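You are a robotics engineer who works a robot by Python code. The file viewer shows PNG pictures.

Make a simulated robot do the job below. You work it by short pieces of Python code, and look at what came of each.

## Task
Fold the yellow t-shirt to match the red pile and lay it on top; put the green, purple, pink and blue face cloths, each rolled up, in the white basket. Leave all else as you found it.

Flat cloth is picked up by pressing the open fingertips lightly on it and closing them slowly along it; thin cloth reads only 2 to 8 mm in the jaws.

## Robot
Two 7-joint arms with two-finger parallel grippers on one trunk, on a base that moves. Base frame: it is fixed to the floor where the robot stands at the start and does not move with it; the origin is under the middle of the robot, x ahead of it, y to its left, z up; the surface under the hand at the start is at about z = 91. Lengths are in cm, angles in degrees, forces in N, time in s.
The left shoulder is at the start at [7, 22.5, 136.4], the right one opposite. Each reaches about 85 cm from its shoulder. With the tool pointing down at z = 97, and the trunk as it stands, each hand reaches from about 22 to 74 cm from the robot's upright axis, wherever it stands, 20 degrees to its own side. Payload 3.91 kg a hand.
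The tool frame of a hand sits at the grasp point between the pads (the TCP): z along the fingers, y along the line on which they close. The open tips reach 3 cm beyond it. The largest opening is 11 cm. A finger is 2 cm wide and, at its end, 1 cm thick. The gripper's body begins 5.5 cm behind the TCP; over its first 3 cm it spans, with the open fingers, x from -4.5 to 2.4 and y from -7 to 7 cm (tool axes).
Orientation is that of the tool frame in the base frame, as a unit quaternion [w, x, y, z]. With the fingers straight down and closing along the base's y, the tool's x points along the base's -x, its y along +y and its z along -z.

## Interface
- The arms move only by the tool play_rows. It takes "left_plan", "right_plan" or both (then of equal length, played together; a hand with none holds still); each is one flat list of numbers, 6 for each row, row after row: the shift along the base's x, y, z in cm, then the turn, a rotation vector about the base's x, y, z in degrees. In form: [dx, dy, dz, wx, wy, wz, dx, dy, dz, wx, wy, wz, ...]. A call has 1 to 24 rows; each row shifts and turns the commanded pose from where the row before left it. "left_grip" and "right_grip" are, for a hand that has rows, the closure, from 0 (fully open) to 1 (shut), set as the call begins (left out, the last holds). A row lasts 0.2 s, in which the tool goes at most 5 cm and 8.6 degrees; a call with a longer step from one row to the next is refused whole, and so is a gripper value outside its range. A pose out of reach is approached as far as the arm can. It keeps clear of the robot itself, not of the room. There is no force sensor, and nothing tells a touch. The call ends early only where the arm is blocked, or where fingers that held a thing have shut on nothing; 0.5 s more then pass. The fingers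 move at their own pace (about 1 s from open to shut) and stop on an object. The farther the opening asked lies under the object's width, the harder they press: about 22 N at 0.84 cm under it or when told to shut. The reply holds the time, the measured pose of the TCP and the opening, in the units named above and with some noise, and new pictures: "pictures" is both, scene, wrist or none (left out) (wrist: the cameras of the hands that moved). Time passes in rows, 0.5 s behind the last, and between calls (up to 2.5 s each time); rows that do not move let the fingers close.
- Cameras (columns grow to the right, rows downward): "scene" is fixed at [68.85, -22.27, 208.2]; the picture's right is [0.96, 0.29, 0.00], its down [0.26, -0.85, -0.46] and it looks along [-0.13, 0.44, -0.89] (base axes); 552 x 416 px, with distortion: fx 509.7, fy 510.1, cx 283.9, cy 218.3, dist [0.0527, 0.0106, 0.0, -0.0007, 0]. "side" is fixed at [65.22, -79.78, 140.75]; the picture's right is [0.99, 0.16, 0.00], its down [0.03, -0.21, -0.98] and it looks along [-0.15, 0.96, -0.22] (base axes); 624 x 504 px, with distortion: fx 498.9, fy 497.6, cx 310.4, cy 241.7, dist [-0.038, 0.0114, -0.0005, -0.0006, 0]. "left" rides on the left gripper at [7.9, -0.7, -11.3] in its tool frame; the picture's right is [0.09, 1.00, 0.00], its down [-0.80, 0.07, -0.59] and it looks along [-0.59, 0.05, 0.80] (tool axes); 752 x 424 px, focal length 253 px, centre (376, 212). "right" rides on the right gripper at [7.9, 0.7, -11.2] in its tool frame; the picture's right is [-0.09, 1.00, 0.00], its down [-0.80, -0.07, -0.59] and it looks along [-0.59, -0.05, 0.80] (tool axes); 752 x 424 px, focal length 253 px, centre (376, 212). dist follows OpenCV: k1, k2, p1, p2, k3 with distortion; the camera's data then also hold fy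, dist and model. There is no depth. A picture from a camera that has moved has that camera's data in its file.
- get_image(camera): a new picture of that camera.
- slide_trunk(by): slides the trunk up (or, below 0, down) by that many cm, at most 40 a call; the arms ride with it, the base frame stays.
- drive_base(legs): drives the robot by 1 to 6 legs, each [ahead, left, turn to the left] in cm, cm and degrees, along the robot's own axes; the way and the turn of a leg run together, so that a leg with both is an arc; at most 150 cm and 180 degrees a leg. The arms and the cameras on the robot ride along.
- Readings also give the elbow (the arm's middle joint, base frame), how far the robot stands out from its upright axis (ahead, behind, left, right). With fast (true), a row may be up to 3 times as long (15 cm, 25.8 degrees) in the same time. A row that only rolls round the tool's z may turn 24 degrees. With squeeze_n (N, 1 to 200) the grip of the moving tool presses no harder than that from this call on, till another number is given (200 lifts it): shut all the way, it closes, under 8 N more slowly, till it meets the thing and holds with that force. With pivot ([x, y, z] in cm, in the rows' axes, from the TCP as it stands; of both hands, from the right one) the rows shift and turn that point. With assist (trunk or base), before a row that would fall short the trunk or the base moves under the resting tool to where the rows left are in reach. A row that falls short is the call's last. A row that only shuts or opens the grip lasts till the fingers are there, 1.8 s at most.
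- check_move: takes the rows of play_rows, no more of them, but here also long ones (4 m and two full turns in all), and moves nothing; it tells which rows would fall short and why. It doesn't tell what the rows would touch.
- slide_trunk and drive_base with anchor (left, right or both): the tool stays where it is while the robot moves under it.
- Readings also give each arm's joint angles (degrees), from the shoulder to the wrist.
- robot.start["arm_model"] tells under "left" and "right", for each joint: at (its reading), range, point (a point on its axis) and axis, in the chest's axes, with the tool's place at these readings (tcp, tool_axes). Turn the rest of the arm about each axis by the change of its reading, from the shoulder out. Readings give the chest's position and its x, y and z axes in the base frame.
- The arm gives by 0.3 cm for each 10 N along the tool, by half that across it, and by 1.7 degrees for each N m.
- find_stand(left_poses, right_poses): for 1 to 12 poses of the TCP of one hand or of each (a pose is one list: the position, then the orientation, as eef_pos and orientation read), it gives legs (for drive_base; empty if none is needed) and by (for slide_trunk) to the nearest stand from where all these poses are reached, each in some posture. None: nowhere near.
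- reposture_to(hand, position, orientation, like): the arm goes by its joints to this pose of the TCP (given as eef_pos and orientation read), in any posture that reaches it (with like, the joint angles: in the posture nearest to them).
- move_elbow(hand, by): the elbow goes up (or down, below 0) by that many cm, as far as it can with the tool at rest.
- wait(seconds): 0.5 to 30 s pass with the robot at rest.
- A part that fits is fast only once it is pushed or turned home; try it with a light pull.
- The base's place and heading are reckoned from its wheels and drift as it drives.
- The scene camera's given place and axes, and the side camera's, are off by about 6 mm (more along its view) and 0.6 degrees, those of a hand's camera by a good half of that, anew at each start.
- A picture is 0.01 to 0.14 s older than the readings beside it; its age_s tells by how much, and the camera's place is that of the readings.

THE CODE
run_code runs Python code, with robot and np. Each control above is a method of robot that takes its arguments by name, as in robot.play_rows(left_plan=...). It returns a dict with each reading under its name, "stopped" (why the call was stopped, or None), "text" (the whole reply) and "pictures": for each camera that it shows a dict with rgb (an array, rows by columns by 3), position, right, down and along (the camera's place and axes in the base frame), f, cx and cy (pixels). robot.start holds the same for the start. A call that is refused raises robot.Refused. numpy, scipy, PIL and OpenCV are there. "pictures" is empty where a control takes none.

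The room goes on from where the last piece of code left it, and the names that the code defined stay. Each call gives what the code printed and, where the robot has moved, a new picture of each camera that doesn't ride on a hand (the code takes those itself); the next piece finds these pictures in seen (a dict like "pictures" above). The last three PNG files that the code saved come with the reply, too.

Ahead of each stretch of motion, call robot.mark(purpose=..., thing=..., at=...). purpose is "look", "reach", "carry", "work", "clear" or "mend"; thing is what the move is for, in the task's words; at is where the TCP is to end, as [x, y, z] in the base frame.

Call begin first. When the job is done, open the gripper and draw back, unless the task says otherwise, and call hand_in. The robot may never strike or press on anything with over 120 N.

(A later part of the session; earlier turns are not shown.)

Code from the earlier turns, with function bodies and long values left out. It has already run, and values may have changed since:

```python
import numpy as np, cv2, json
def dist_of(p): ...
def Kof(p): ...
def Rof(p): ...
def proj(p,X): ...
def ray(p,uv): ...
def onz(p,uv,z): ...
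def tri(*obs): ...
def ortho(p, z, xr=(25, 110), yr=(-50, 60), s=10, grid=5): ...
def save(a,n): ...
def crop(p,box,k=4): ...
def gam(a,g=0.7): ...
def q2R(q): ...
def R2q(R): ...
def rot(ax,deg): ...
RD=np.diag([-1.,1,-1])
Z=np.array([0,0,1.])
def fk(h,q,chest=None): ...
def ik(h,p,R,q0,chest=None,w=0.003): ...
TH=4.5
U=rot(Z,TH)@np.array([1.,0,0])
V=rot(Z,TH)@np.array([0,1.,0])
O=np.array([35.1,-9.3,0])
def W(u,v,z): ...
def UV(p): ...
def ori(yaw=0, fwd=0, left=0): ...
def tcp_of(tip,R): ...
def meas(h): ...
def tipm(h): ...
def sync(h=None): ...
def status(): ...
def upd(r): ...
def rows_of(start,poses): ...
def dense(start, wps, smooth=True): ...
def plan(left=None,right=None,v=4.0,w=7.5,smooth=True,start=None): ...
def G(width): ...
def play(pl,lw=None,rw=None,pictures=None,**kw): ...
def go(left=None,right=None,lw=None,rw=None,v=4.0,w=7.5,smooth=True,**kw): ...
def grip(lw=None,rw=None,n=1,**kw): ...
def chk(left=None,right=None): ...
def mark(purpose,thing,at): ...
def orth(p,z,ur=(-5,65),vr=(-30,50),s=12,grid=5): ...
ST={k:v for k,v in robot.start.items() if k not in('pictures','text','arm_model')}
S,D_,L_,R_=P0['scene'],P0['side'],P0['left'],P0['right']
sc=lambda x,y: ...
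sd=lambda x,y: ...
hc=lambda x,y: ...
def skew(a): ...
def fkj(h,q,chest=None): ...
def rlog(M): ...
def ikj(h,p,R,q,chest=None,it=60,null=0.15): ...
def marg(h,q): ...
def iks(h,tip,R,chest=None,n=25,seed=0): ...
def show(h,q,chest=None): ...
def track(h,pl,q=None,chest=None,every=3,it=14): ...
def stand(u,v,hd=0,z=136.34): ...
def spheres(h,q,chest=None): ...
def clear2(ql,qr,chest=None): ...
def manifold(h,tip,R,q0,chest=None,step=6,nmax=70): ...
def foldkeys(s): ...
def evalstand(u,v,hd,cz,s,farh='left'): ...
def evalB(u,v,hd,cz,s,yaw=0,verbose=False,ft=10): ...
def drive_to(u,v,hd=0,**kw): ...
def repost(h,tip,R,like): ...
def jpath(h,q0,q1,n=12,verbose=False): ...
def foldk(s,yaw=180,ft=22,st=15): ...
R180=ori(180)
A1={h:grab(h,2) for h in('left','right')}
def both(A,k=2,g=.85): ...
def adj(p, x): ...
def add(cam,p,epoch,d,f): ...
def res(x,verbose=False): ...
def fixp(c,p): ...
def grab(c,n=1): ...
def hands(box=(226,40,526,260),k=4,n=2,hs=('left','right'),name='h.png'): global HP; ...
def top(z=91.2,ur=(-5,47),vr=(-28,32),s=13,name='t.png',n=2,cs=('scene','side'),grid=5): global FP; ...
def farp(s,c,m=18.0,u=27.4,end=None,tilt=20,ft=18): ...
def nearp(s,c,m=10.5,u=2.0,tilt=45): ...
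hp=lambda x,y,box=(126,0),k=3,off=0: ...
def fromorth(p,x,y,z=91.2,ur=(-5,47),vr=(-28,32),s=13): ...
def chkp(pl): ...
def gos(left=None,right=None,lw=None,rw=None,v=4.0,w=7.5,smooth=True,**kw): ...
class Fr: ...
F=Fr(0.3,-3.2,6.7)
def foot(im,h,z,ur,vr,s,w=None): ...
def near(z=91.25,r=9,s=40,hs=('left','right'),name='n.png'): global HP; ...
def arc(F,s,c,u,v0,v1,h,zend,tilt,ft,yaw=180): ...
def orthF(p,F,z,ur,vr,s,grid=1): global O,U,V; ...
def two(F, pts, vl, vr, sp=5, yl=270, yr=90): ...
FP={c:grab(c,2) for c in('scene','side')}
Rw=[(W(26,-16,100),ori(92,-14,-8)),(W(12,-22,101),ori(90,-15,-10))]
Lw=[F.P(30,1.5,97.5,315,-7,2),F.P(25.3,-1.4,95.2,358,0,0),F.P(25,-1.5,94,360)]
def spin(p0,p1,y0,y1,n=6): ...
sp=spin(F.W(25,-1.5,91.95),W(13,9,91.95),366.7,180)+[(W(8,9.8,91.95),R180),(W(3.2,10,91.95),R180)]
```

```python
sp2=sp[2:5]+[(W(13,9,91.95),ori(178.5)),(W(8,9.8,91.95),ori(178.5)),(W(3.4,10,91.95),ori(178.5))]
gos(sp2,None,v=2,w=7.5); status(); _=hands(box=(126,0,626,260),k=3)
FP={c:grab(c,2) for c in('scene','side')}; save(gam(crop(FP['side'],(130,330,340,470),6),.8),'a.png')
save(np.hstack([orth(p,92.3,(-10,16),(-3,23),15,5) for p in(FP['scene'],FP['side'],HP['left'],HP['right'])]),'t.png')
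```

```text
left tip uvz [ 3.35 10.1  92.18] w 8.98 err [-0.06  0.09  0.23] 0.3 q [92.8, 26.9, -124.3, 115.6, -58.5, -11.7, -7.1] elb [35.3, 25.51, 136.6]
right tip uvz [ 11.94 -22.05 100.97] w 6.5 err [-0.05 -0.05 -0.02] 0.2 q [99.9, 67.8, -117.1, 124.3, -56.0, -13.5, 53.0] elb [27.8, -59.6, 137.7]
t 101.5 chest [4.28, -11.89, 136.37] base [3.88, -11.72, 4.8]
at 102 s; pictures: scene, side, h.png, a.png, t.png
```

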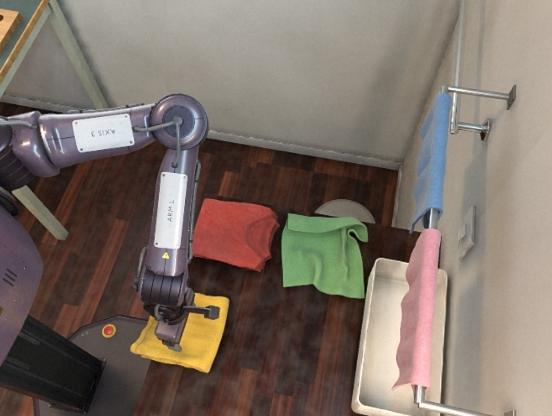

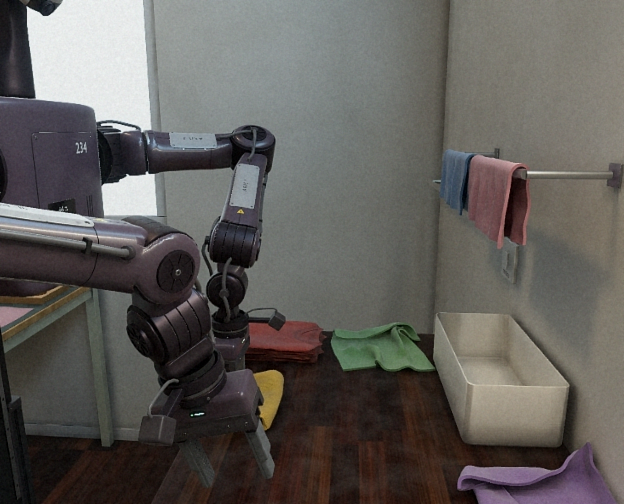

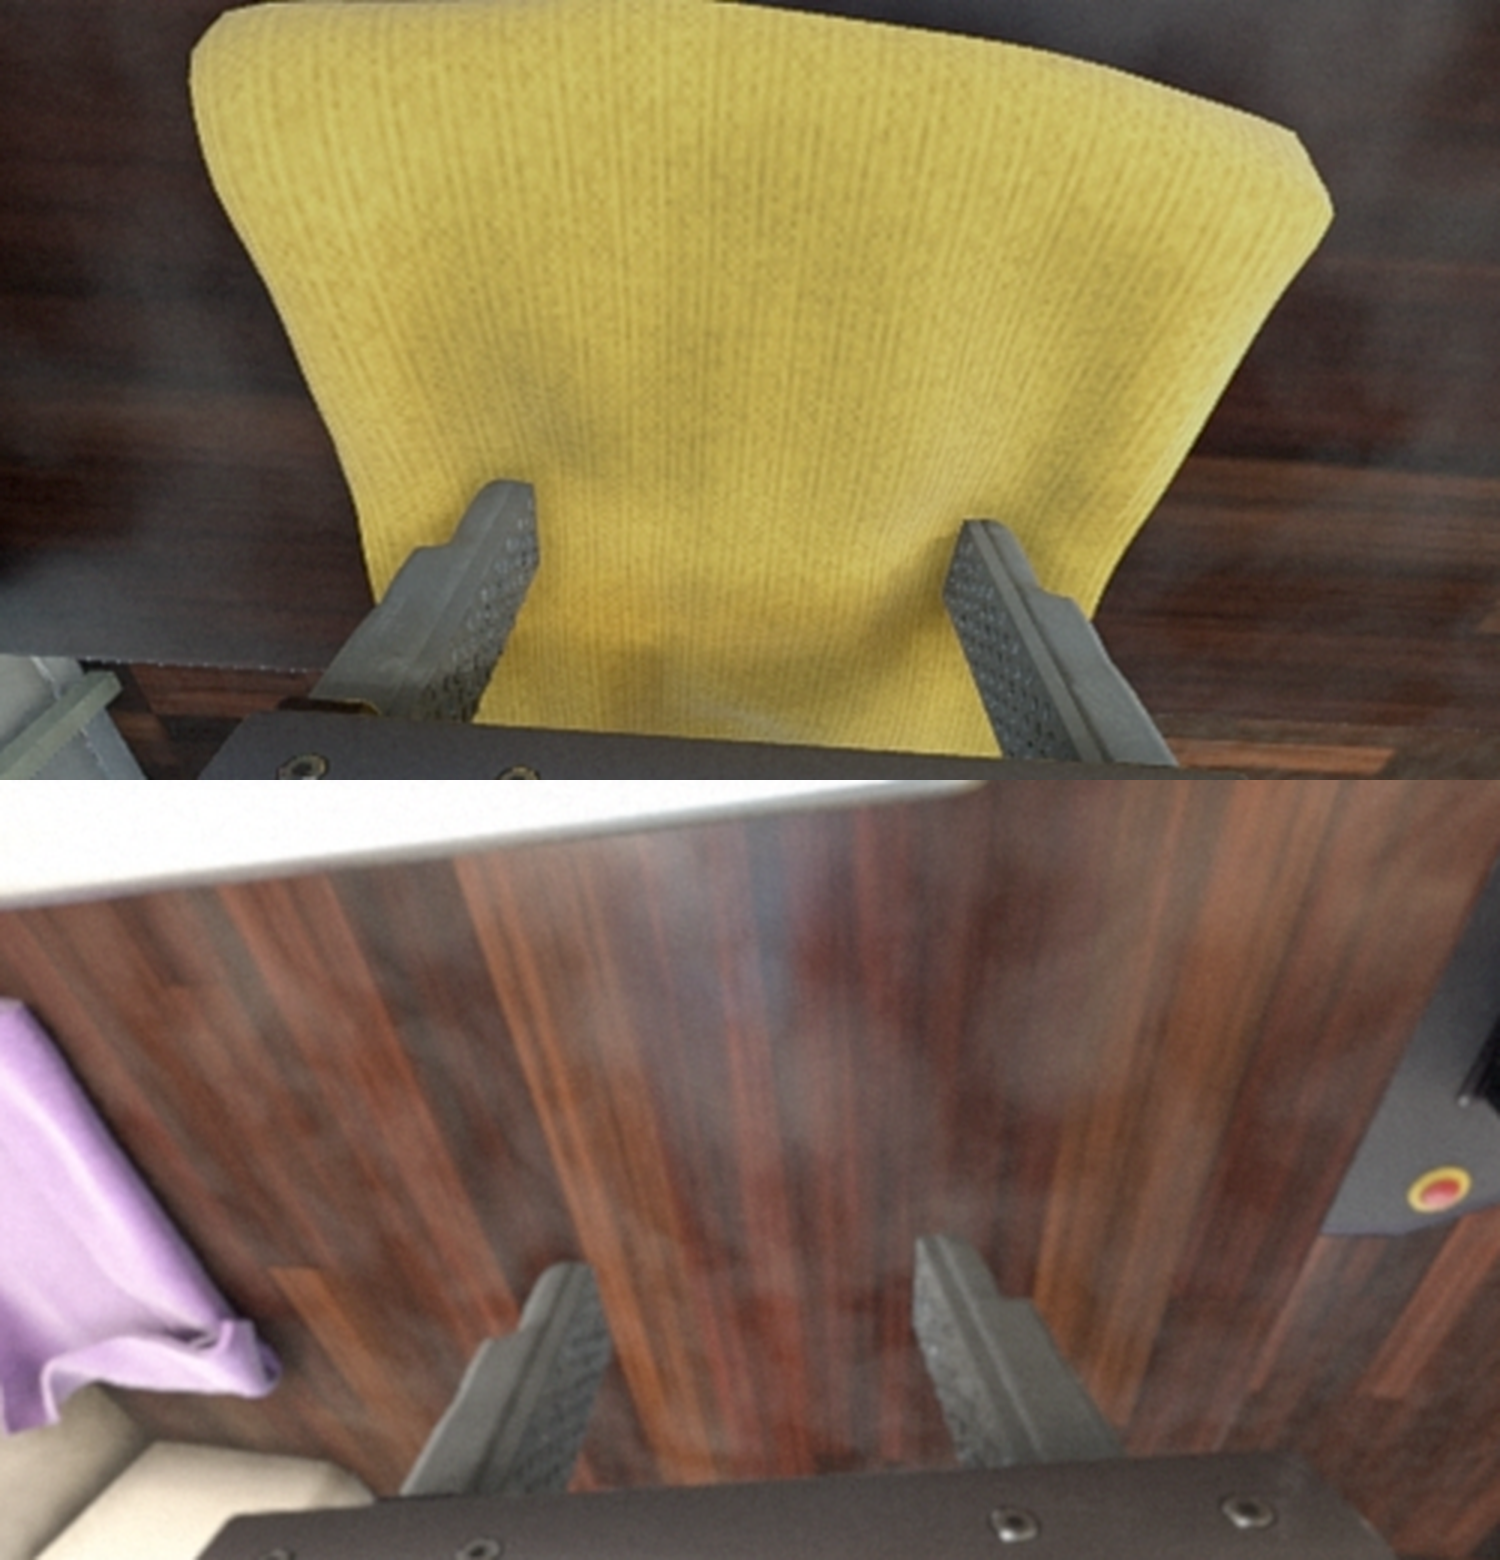

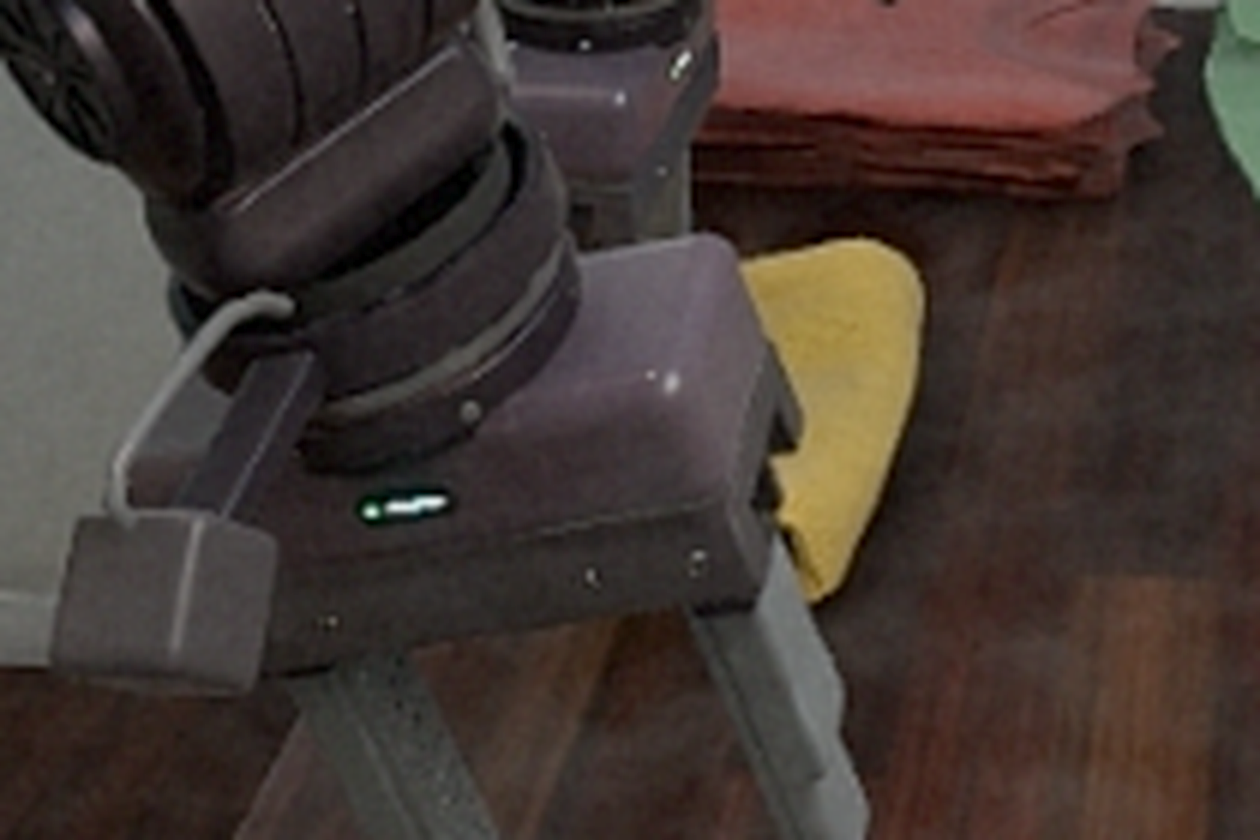

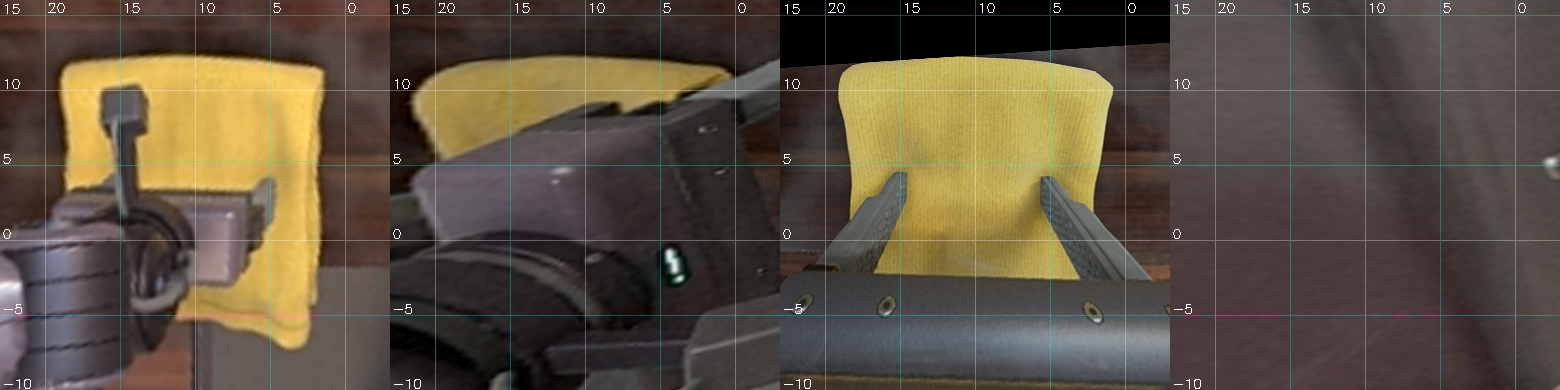

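```python
keep=dict(ST); qs={h:np.array(ST[h+'_joint angles']) for h in('left','right')}
for bu in [-42,-46,-50,-54]:
    stand(bu,10,0,136.3); out=[]
    for h,vv,yw,sp_ in(('left',15.7,270,5),('right',4.3,90,-5)):
        wps=[(W(-5,vv,99),ori(yw,-30,sp_)),(W(-7.5,vv,96.4),ori(yw,-45,sp_)),(W(-3.3,vv,92.2),ori(yw,-45,sp_)),(W(-1,vv,100),ori(yw,-35,sp_)),(W(2,vv,113),ori(yw,-25,sp_))]
        q=qs[h]; L=[]
        for t,R in wps:
            q,e=ikj(h,tcp_of(t,R),R,q,it=25); L.append((round(e,1),round(marg(h,q))))
            if abs(t[2]-92.2)<.01: show(h,q)
        out.append(L)
    print(bu,out)
ST.update(keep)
FP={c:grab(c,3) for c in('scene','side')}
Lc=fixp('left',L_); A1c=fixp('left',A1['left'])
save(np.hstack([orth(p,94.4,(-5,23),(23,48),16,1) for p in(FP['scene'],FP['side'],Lc,A1c)]),'t.png')
```

```text
left [  76.   16. -126.  117.  -63.  -75.  102.] m 21 elb [ 25.  30. 128.] w5 [ 19.   6. 114.]
   right [  77.   17. -127.  117.  -62.  -75.  102.] m 20 elb [ 30. -29. 128.] w5 [ 20.  -7. 114.]
-42 [[(0.0, 9), (0.3, 1), (0.0, 21), (0.0, 10), (0.0, 13)], [(0.0, 11), (0.3, 1), (0.0, 20), (0.0, 10), (0.0, 13)]]
   left [  78.   24. -126.  115.  -37.  -71.   73.] m 21 elb [ 20.  33. 129.] w5 [ 18.   9. 114.]
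   right [  78.   24. -127.  116.  -36.  -70.   73.] m 20 elb [ 25. -33. 130.] w5 [ 19. -10. 114.]
-46 [[(0.0, 13), (0.0, 19), (0.0, 21), (0.0, 12), (0.0, 13)], [(0.0, 14), (0.0, 19), (0.0, 20), (0.0, 12), (0.0, 13)]]
   left [  76.   29. -122.  111.  -27.  -66.   57.] m 25 elb [ 15.  35. 129.] w5 [ 17.  11. 114.]
   right [  76.   29. -123.  111.  -26.  -66.   58.] m 24 elb [ 20. -36. 129.] w5 [ 18. -12. 114.]
-50 [[(0.0, 17), (0.0, 23), (0.0, 25), (0.0, 16), (0.0, 12)], [(0.0, 19), (0.0, 23), (0.0, 24), (0.0, 17), (0.0, 12)]]
   left [  70.   32. -114.  106.  -21.  -62.   43.] m 33 elb [  9.  36. 127.] w5 [ 15.  12. 113.]
   right [  70.   33. -114.  106.  -21.  -62.   43.] m 33 elb [ 15. -38. 127.] w5 [ 17. -13. 113.]
-54 [[(0.0, 21), (0.0, 27), (0.0, 33), (0.0, 19), (0.0, 12)], [(0.0, 22), (0.0, 27), (0.0, 33), (0.0, 20), (0.0, 12)]]
at 102 s; pictures: t.png
```

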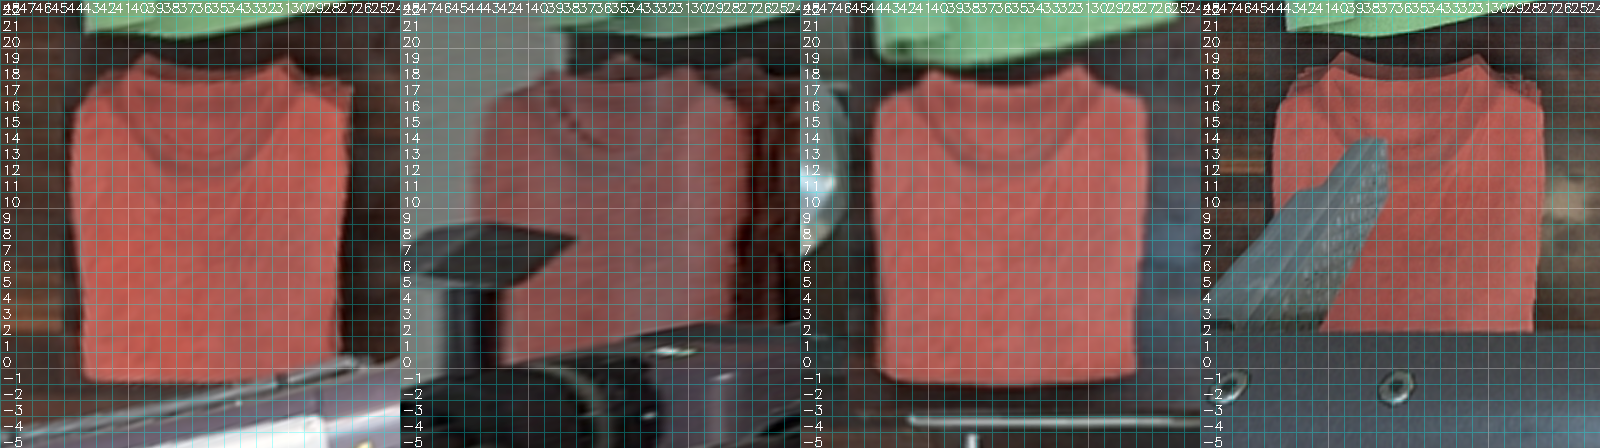

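```python
mark('reach','yellow t-shirt',W(-5.4,15.7,94.3))
gos([(W(3.6,10,95),ori(180)),(W(9,8,100),ori(262,-22,5))],[(W(11.5,-20,101),ori(90,-17,-9)),(W(10,-9,100.5),ori(90,-28,-7))],9,9,w=8.4)
r=drive_to(-49,10,0); status()
_=hands(box=(0,0,752,280),k=2)
FP={c:grab(c,2) for c in('scene','side')}; save(gam(crop(FP['side'],(110,330,320,470),6),.8),'a.png')
save(np.hstack([orth(p,92.0,(-10,16),(-3,23),15,5) for p in(FP['scene'],FP['side'],HP['left'],HP['right'])]),'t.png')
```

```text
leg [-17.66, 10.01, -0.3]
left tip uvz [ -9.24  18.07 100.07] w 8.98 err [0. 0. 0.] 0.0 q [92.5, 33.6, -111.8, 126.5, -67.0, -32.4, 81.5] elb [14.8, 36.8, 136.8]
right tip uvz [ -8.2    0.99 100.54] w 8.98 err [0. 0. 0.] 0.0 q [93.1, 37.4, -114.7, 129.5, -62.4, -40.4, 87.8] elb [20.1, -39.8, 136.9]
t 107.3 chest [-14.62, -3.26, 136.4] base [-14.8, -3.55, 4.8]
at 107 s; pictures: scene, side, h.png, a.png, t.png
```

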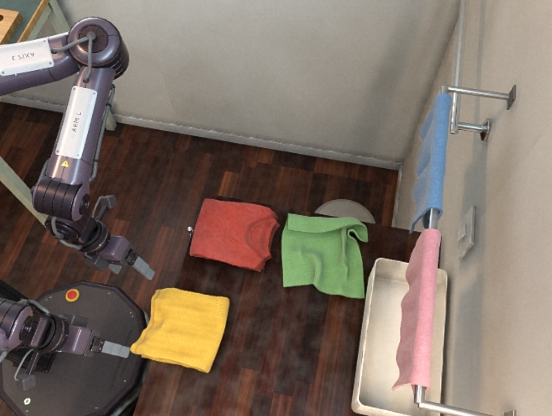

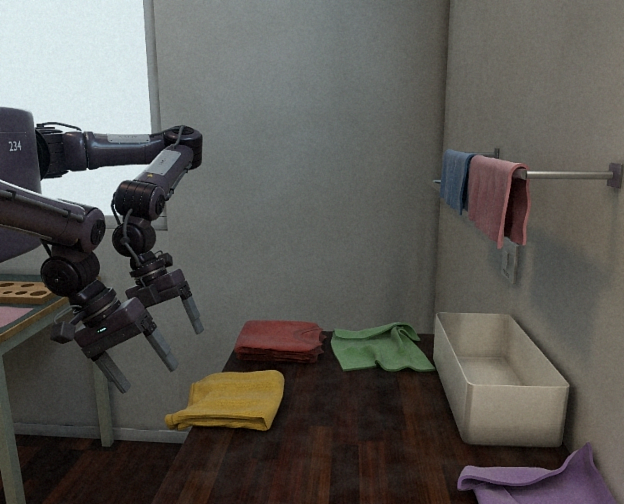

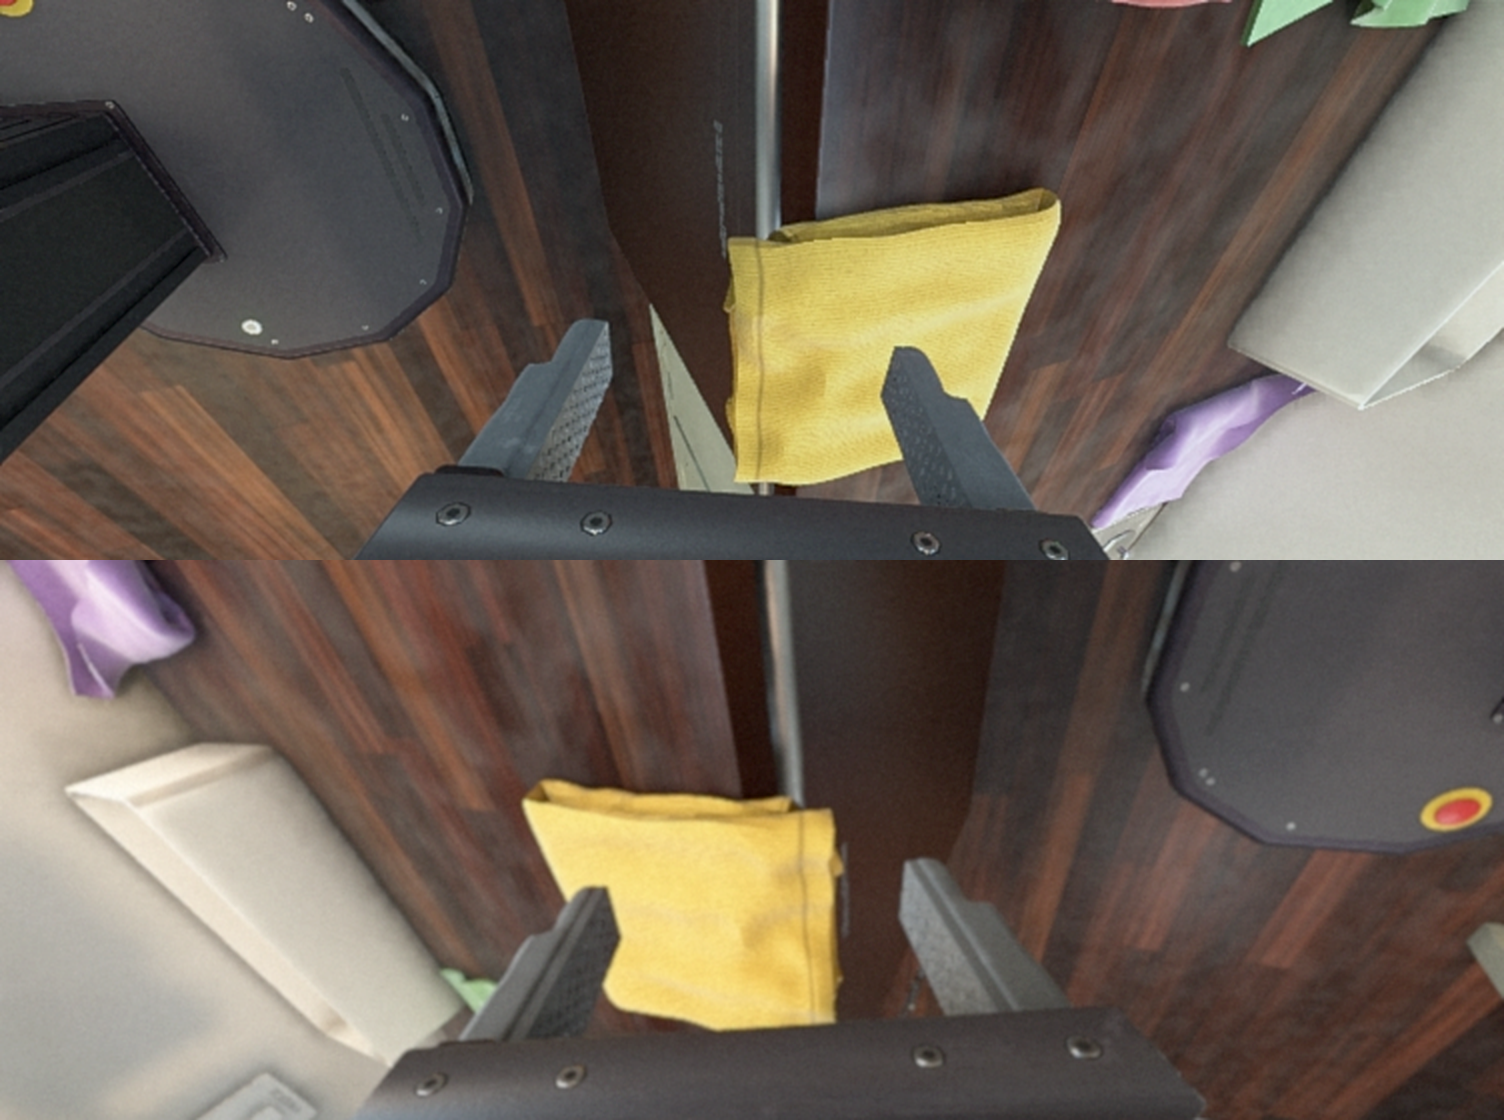

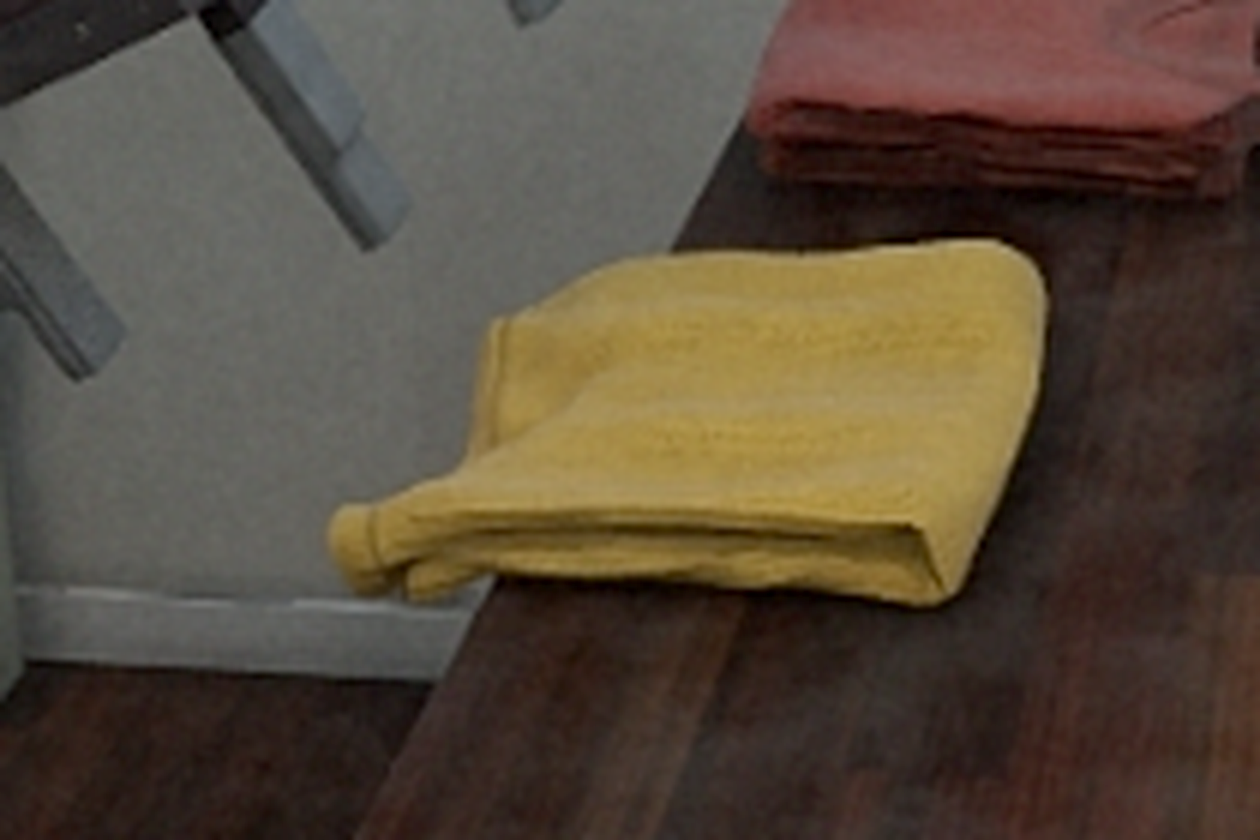

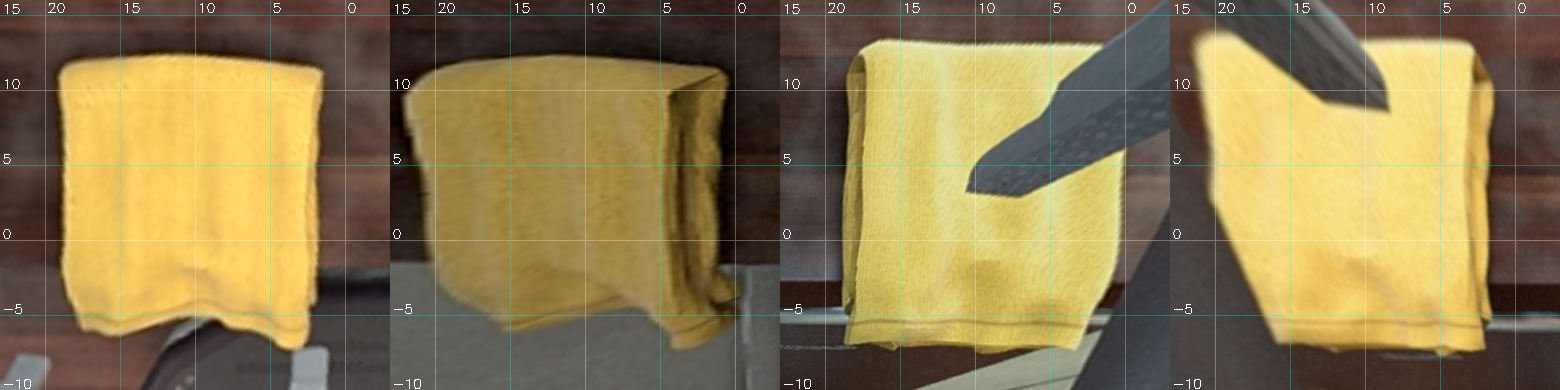

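```python
Lh,Rh=HP['left'],HP['right']
for k,a,b in [('hemL',(727,238),(836,461)),('hemR',(738,481),(833,250)),('colL',(725,312),(843,420)),('colR',(726,408),(844,315)),('foldL',(1058,205),None)]:
    if b: X,e=tri((Lh,hc(*a)),(Rh,hc(*b))); print(k,UV(X),e)
print('edge',[UV(onz(Lh,hc(*p),91.0)) for p in[(828,10),(817,215)]],[UV(onz(Rh,hc(*p),91.0)) for p in[(707,5),(741,235)]])
def planeu(p,uv,u):
    o,d=ray(p,uv); t=(u-(o-O)@U)/(d@U); return UV(o+t*d)
print('front lower edge',planeu(Lh,hc(783,100),-1.9),planeu(Rh,hc(765,100),-1.9),'strip outer',planeu(Lh,hc(756,100),-2.7))
print('basket corner',UV(onz(Lh,hc(1228,343),91.0)),'G1',UV(onz(Lh,hc(1247,44),91.4)))
save(np.hstack([gam(crop(Lh,(330,80,460,260),6),.7),gam(crop(Rh,(330,80,460,260),6),.7)]),'a.png')
```

```text
hemL [-6.24 17.94 90.08] [0.08, 0.08]
hemR [-6.95  2.4  91.26] [0.13, 0.13]
colL [-6.69 14.08 90.01] [0.06, 0.06]
colR [-6.71  7.01 89.25] [0.04, 0.04]
edge [array([-2.16, 26.25, 91.  ]), array([-2.06, 18.68, 91.  ])] [array([-2.42, -6.71, 91.  ]), array([-2.23,  2.08, 91.  ])]
front lower edge [-1.9  22.76 86.6 ] [-1.9  -2.59 86.27] strip outer [-2.7  22.62 85.1 ]
basket corner [44.32 -0.12 91.  ] G1 [23.33 24.14 91.4 ]
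at 107 s; pictures: a.png
```

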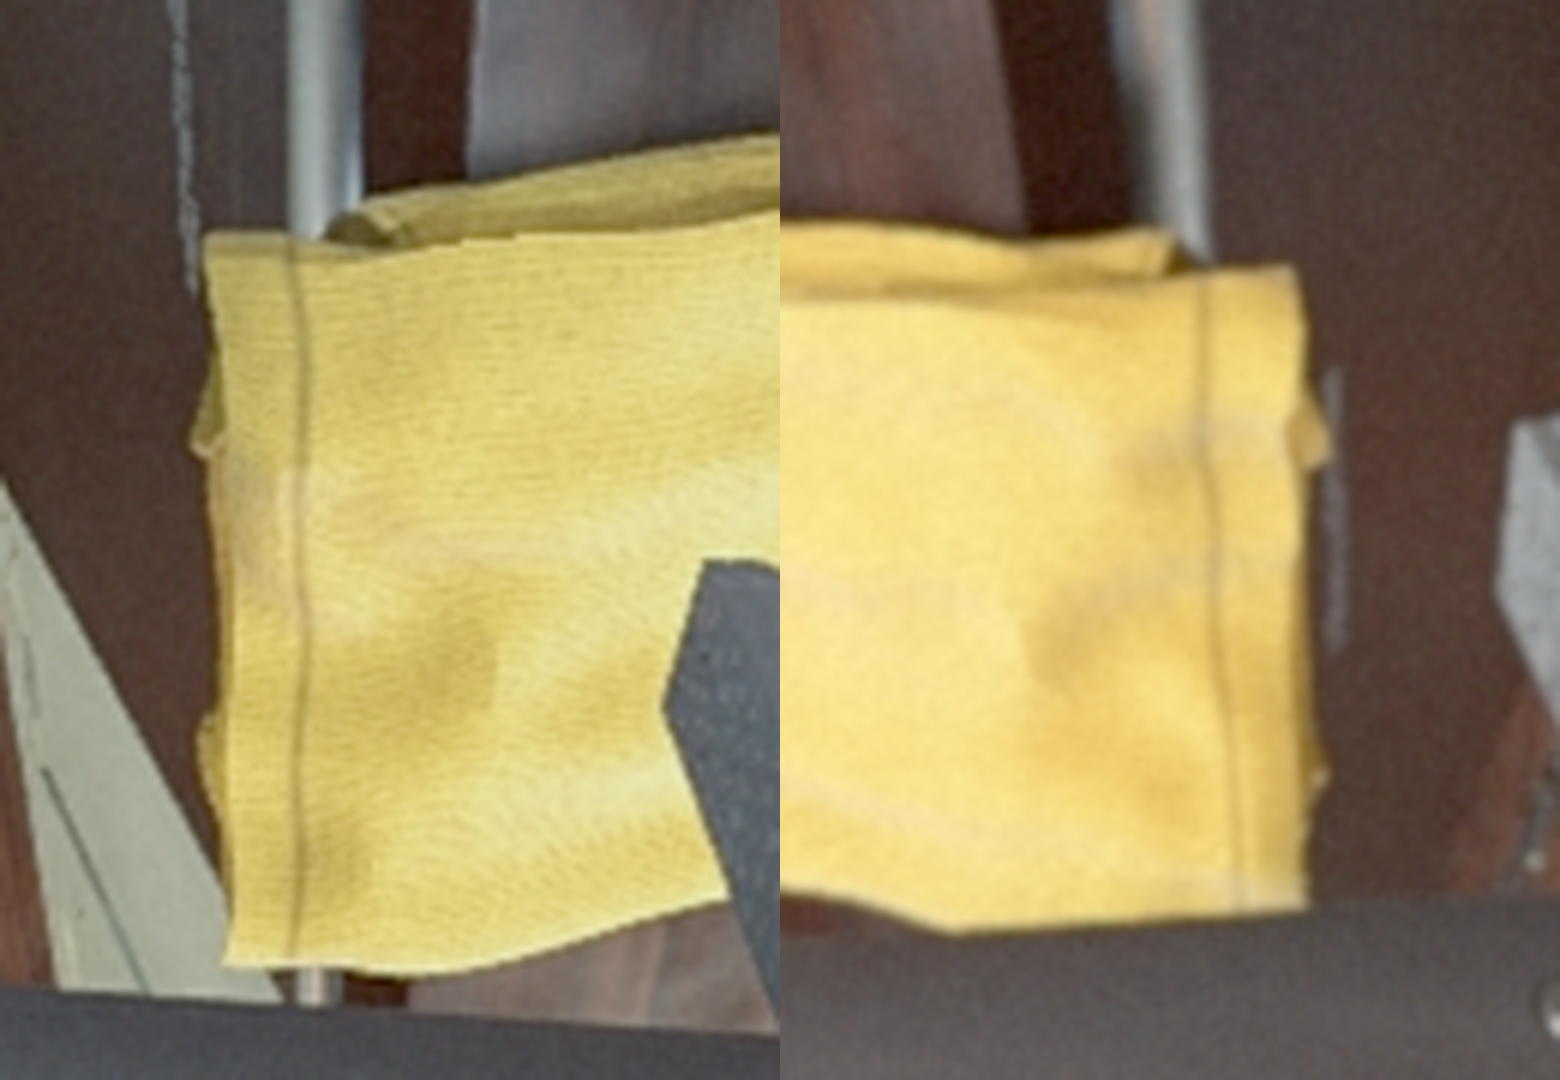

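```python
def ori2(yaw=0,fwd=0,left=0): return rot(V,fwd+1e-9)@rot(U,-left+1e-9)@rot(Z,TH+yaw)@RD
def pair(pts,half,sp=5,F=None):
    # pts: (u,vcentre,z,fwd)
    F=F or Fr(0,0,0)
    return ([(F.W(u,v+half,z),F.Rz@ori2(270,f,sp)) for u,v,z,f in pts],[(F.W(u,v-half,z),F.Rz@ori2(90,f,-sp)) for u,v,z,f in pts])
mark('reach','yellow t-shirt',W(-5,15.8,93.3))
Lw,Rw=pair([(-10,10.1,94.5,-48),(-8,10.1,91.8,-55),(-2.7,10.1,91.6,-55)],5.7)
gos(Lw,Rw,9,9,v=2.5); status(); _=hands()
FP={c:grab(c,2) for c in('scene','side')}; save(gam(crop(FP['side'],(110,330,320,470),6),.8),'a.png')
```

```text
left tip uvz [-2.64 15.78 91.58] w 8.98 err [ 0.06 -0.01 -0.01] 0.1 q [89.4, 2.8, -146.0, 108.4, -38.9, -71.0, 97.5] elb [20.0, 22.5, 134.4]
right tip uvz [-2.63  4.36 91.56] w 8.98 err [ 0.08 -0.03 -0.03] 0.1 q [89.3, 1.0, -145.6, 107.7, -44.4, -70.2, 103.6] elb [23.7, -22.1, 134.3]
t 109.6 chest [-14.45, -3.27, 136.31] base [-14.79, -3.56, 4.8]
at 110 s; pictures: scene, side, h.png, a.png
```

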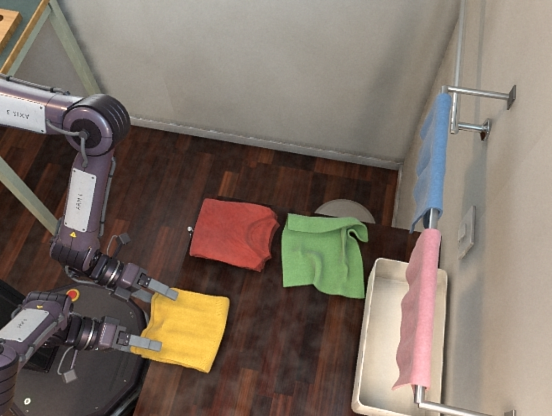

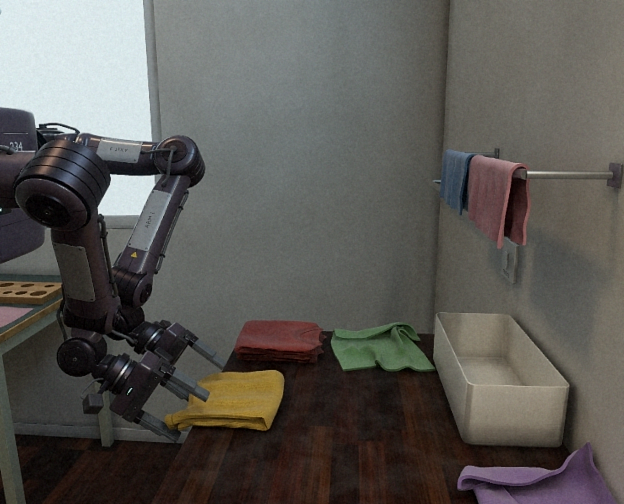

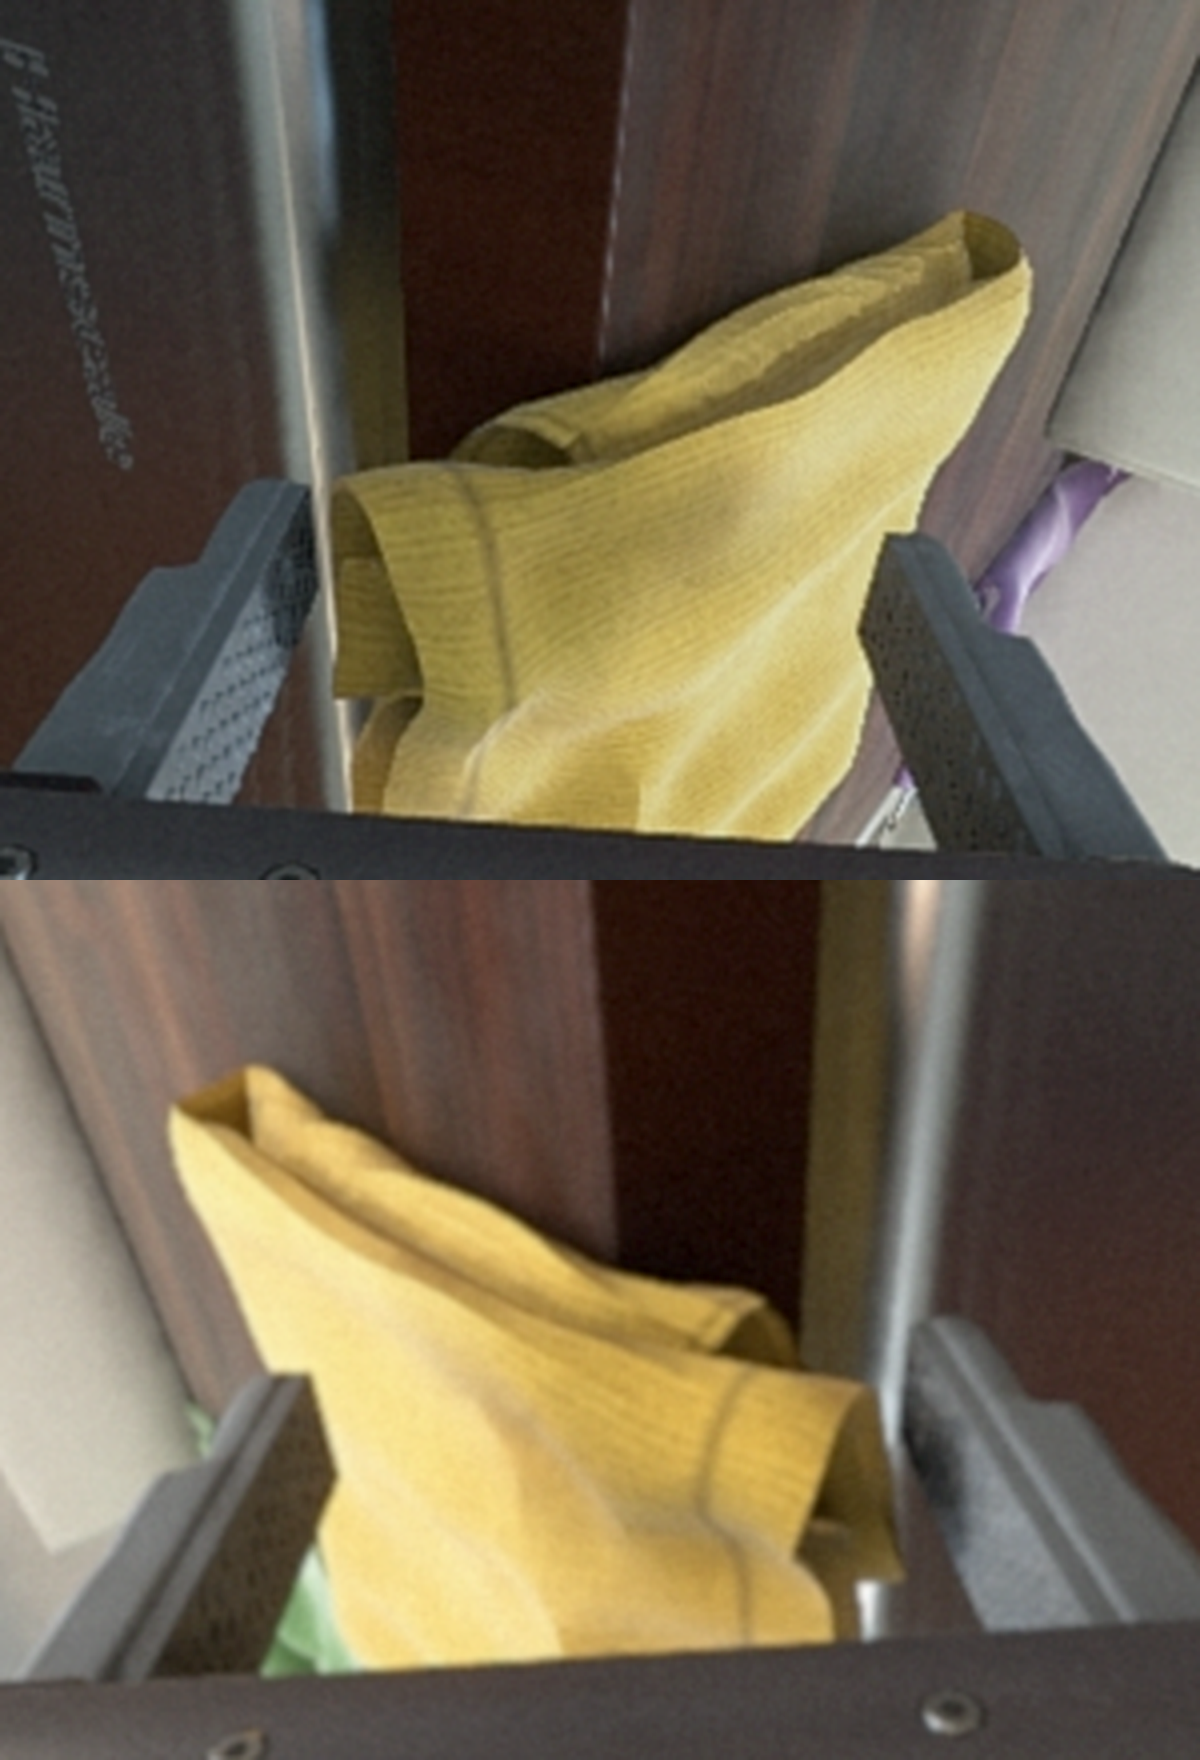

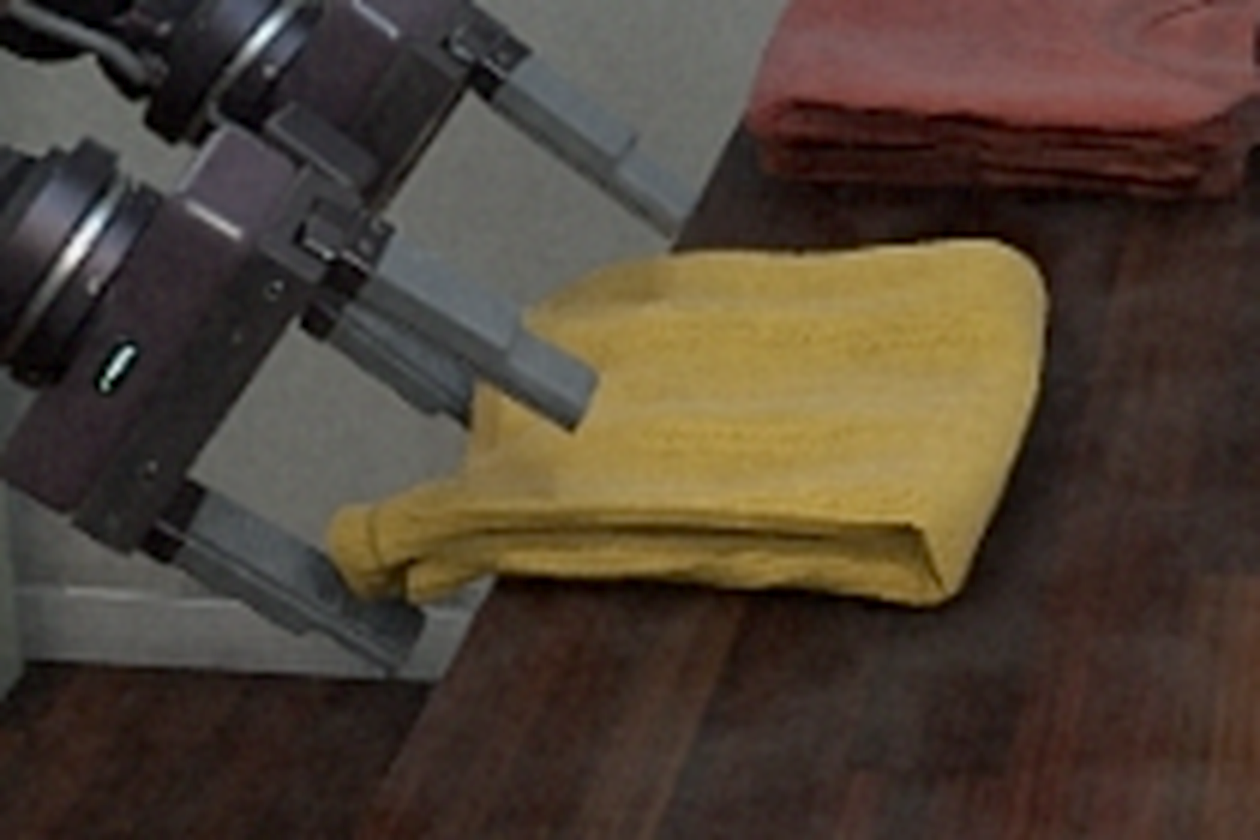

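```python
Lw,Rw=pair([(-1.8,10.1,91.4,-55)],5.7); go(Lw,Rw,v=1)
mark('carry','yellow t-shirt',W(15,40.6,100))
grip(5.5,5.5)
Lw,Rw=pair([(-2.7,10.1,91.7,-55)],5.7); go(Lw,Rw,3.0,3.0,v=.5)
grip(0,0,squeeze_n=12); status(); _=hands()
```

```text
left tip uvz [-2.7  15.73 91.73] w 1.06 err [ 0.   -0.06  0.03] 0.2 q [88.6, 5.5, -145.3, 108.8, -33.7, -72.3, 90.4] elb [19.8, 23.8, 134.1]
right tip uvz [-2.62  4.31 91.8 ] w 1.01 err [ 0.08 -0.09  0.09] 0.4 q [88.6, 3.9, -145.1, 108.3, -38.9, -72.1, 96.5] elb [23.8, -23.6, 134.1]
t 116.2 chest [-14.5, -3.28, 136.45] base [-14.79, -3.55, 4.8]
at 116 s; pictures: scene, side, h.png
```

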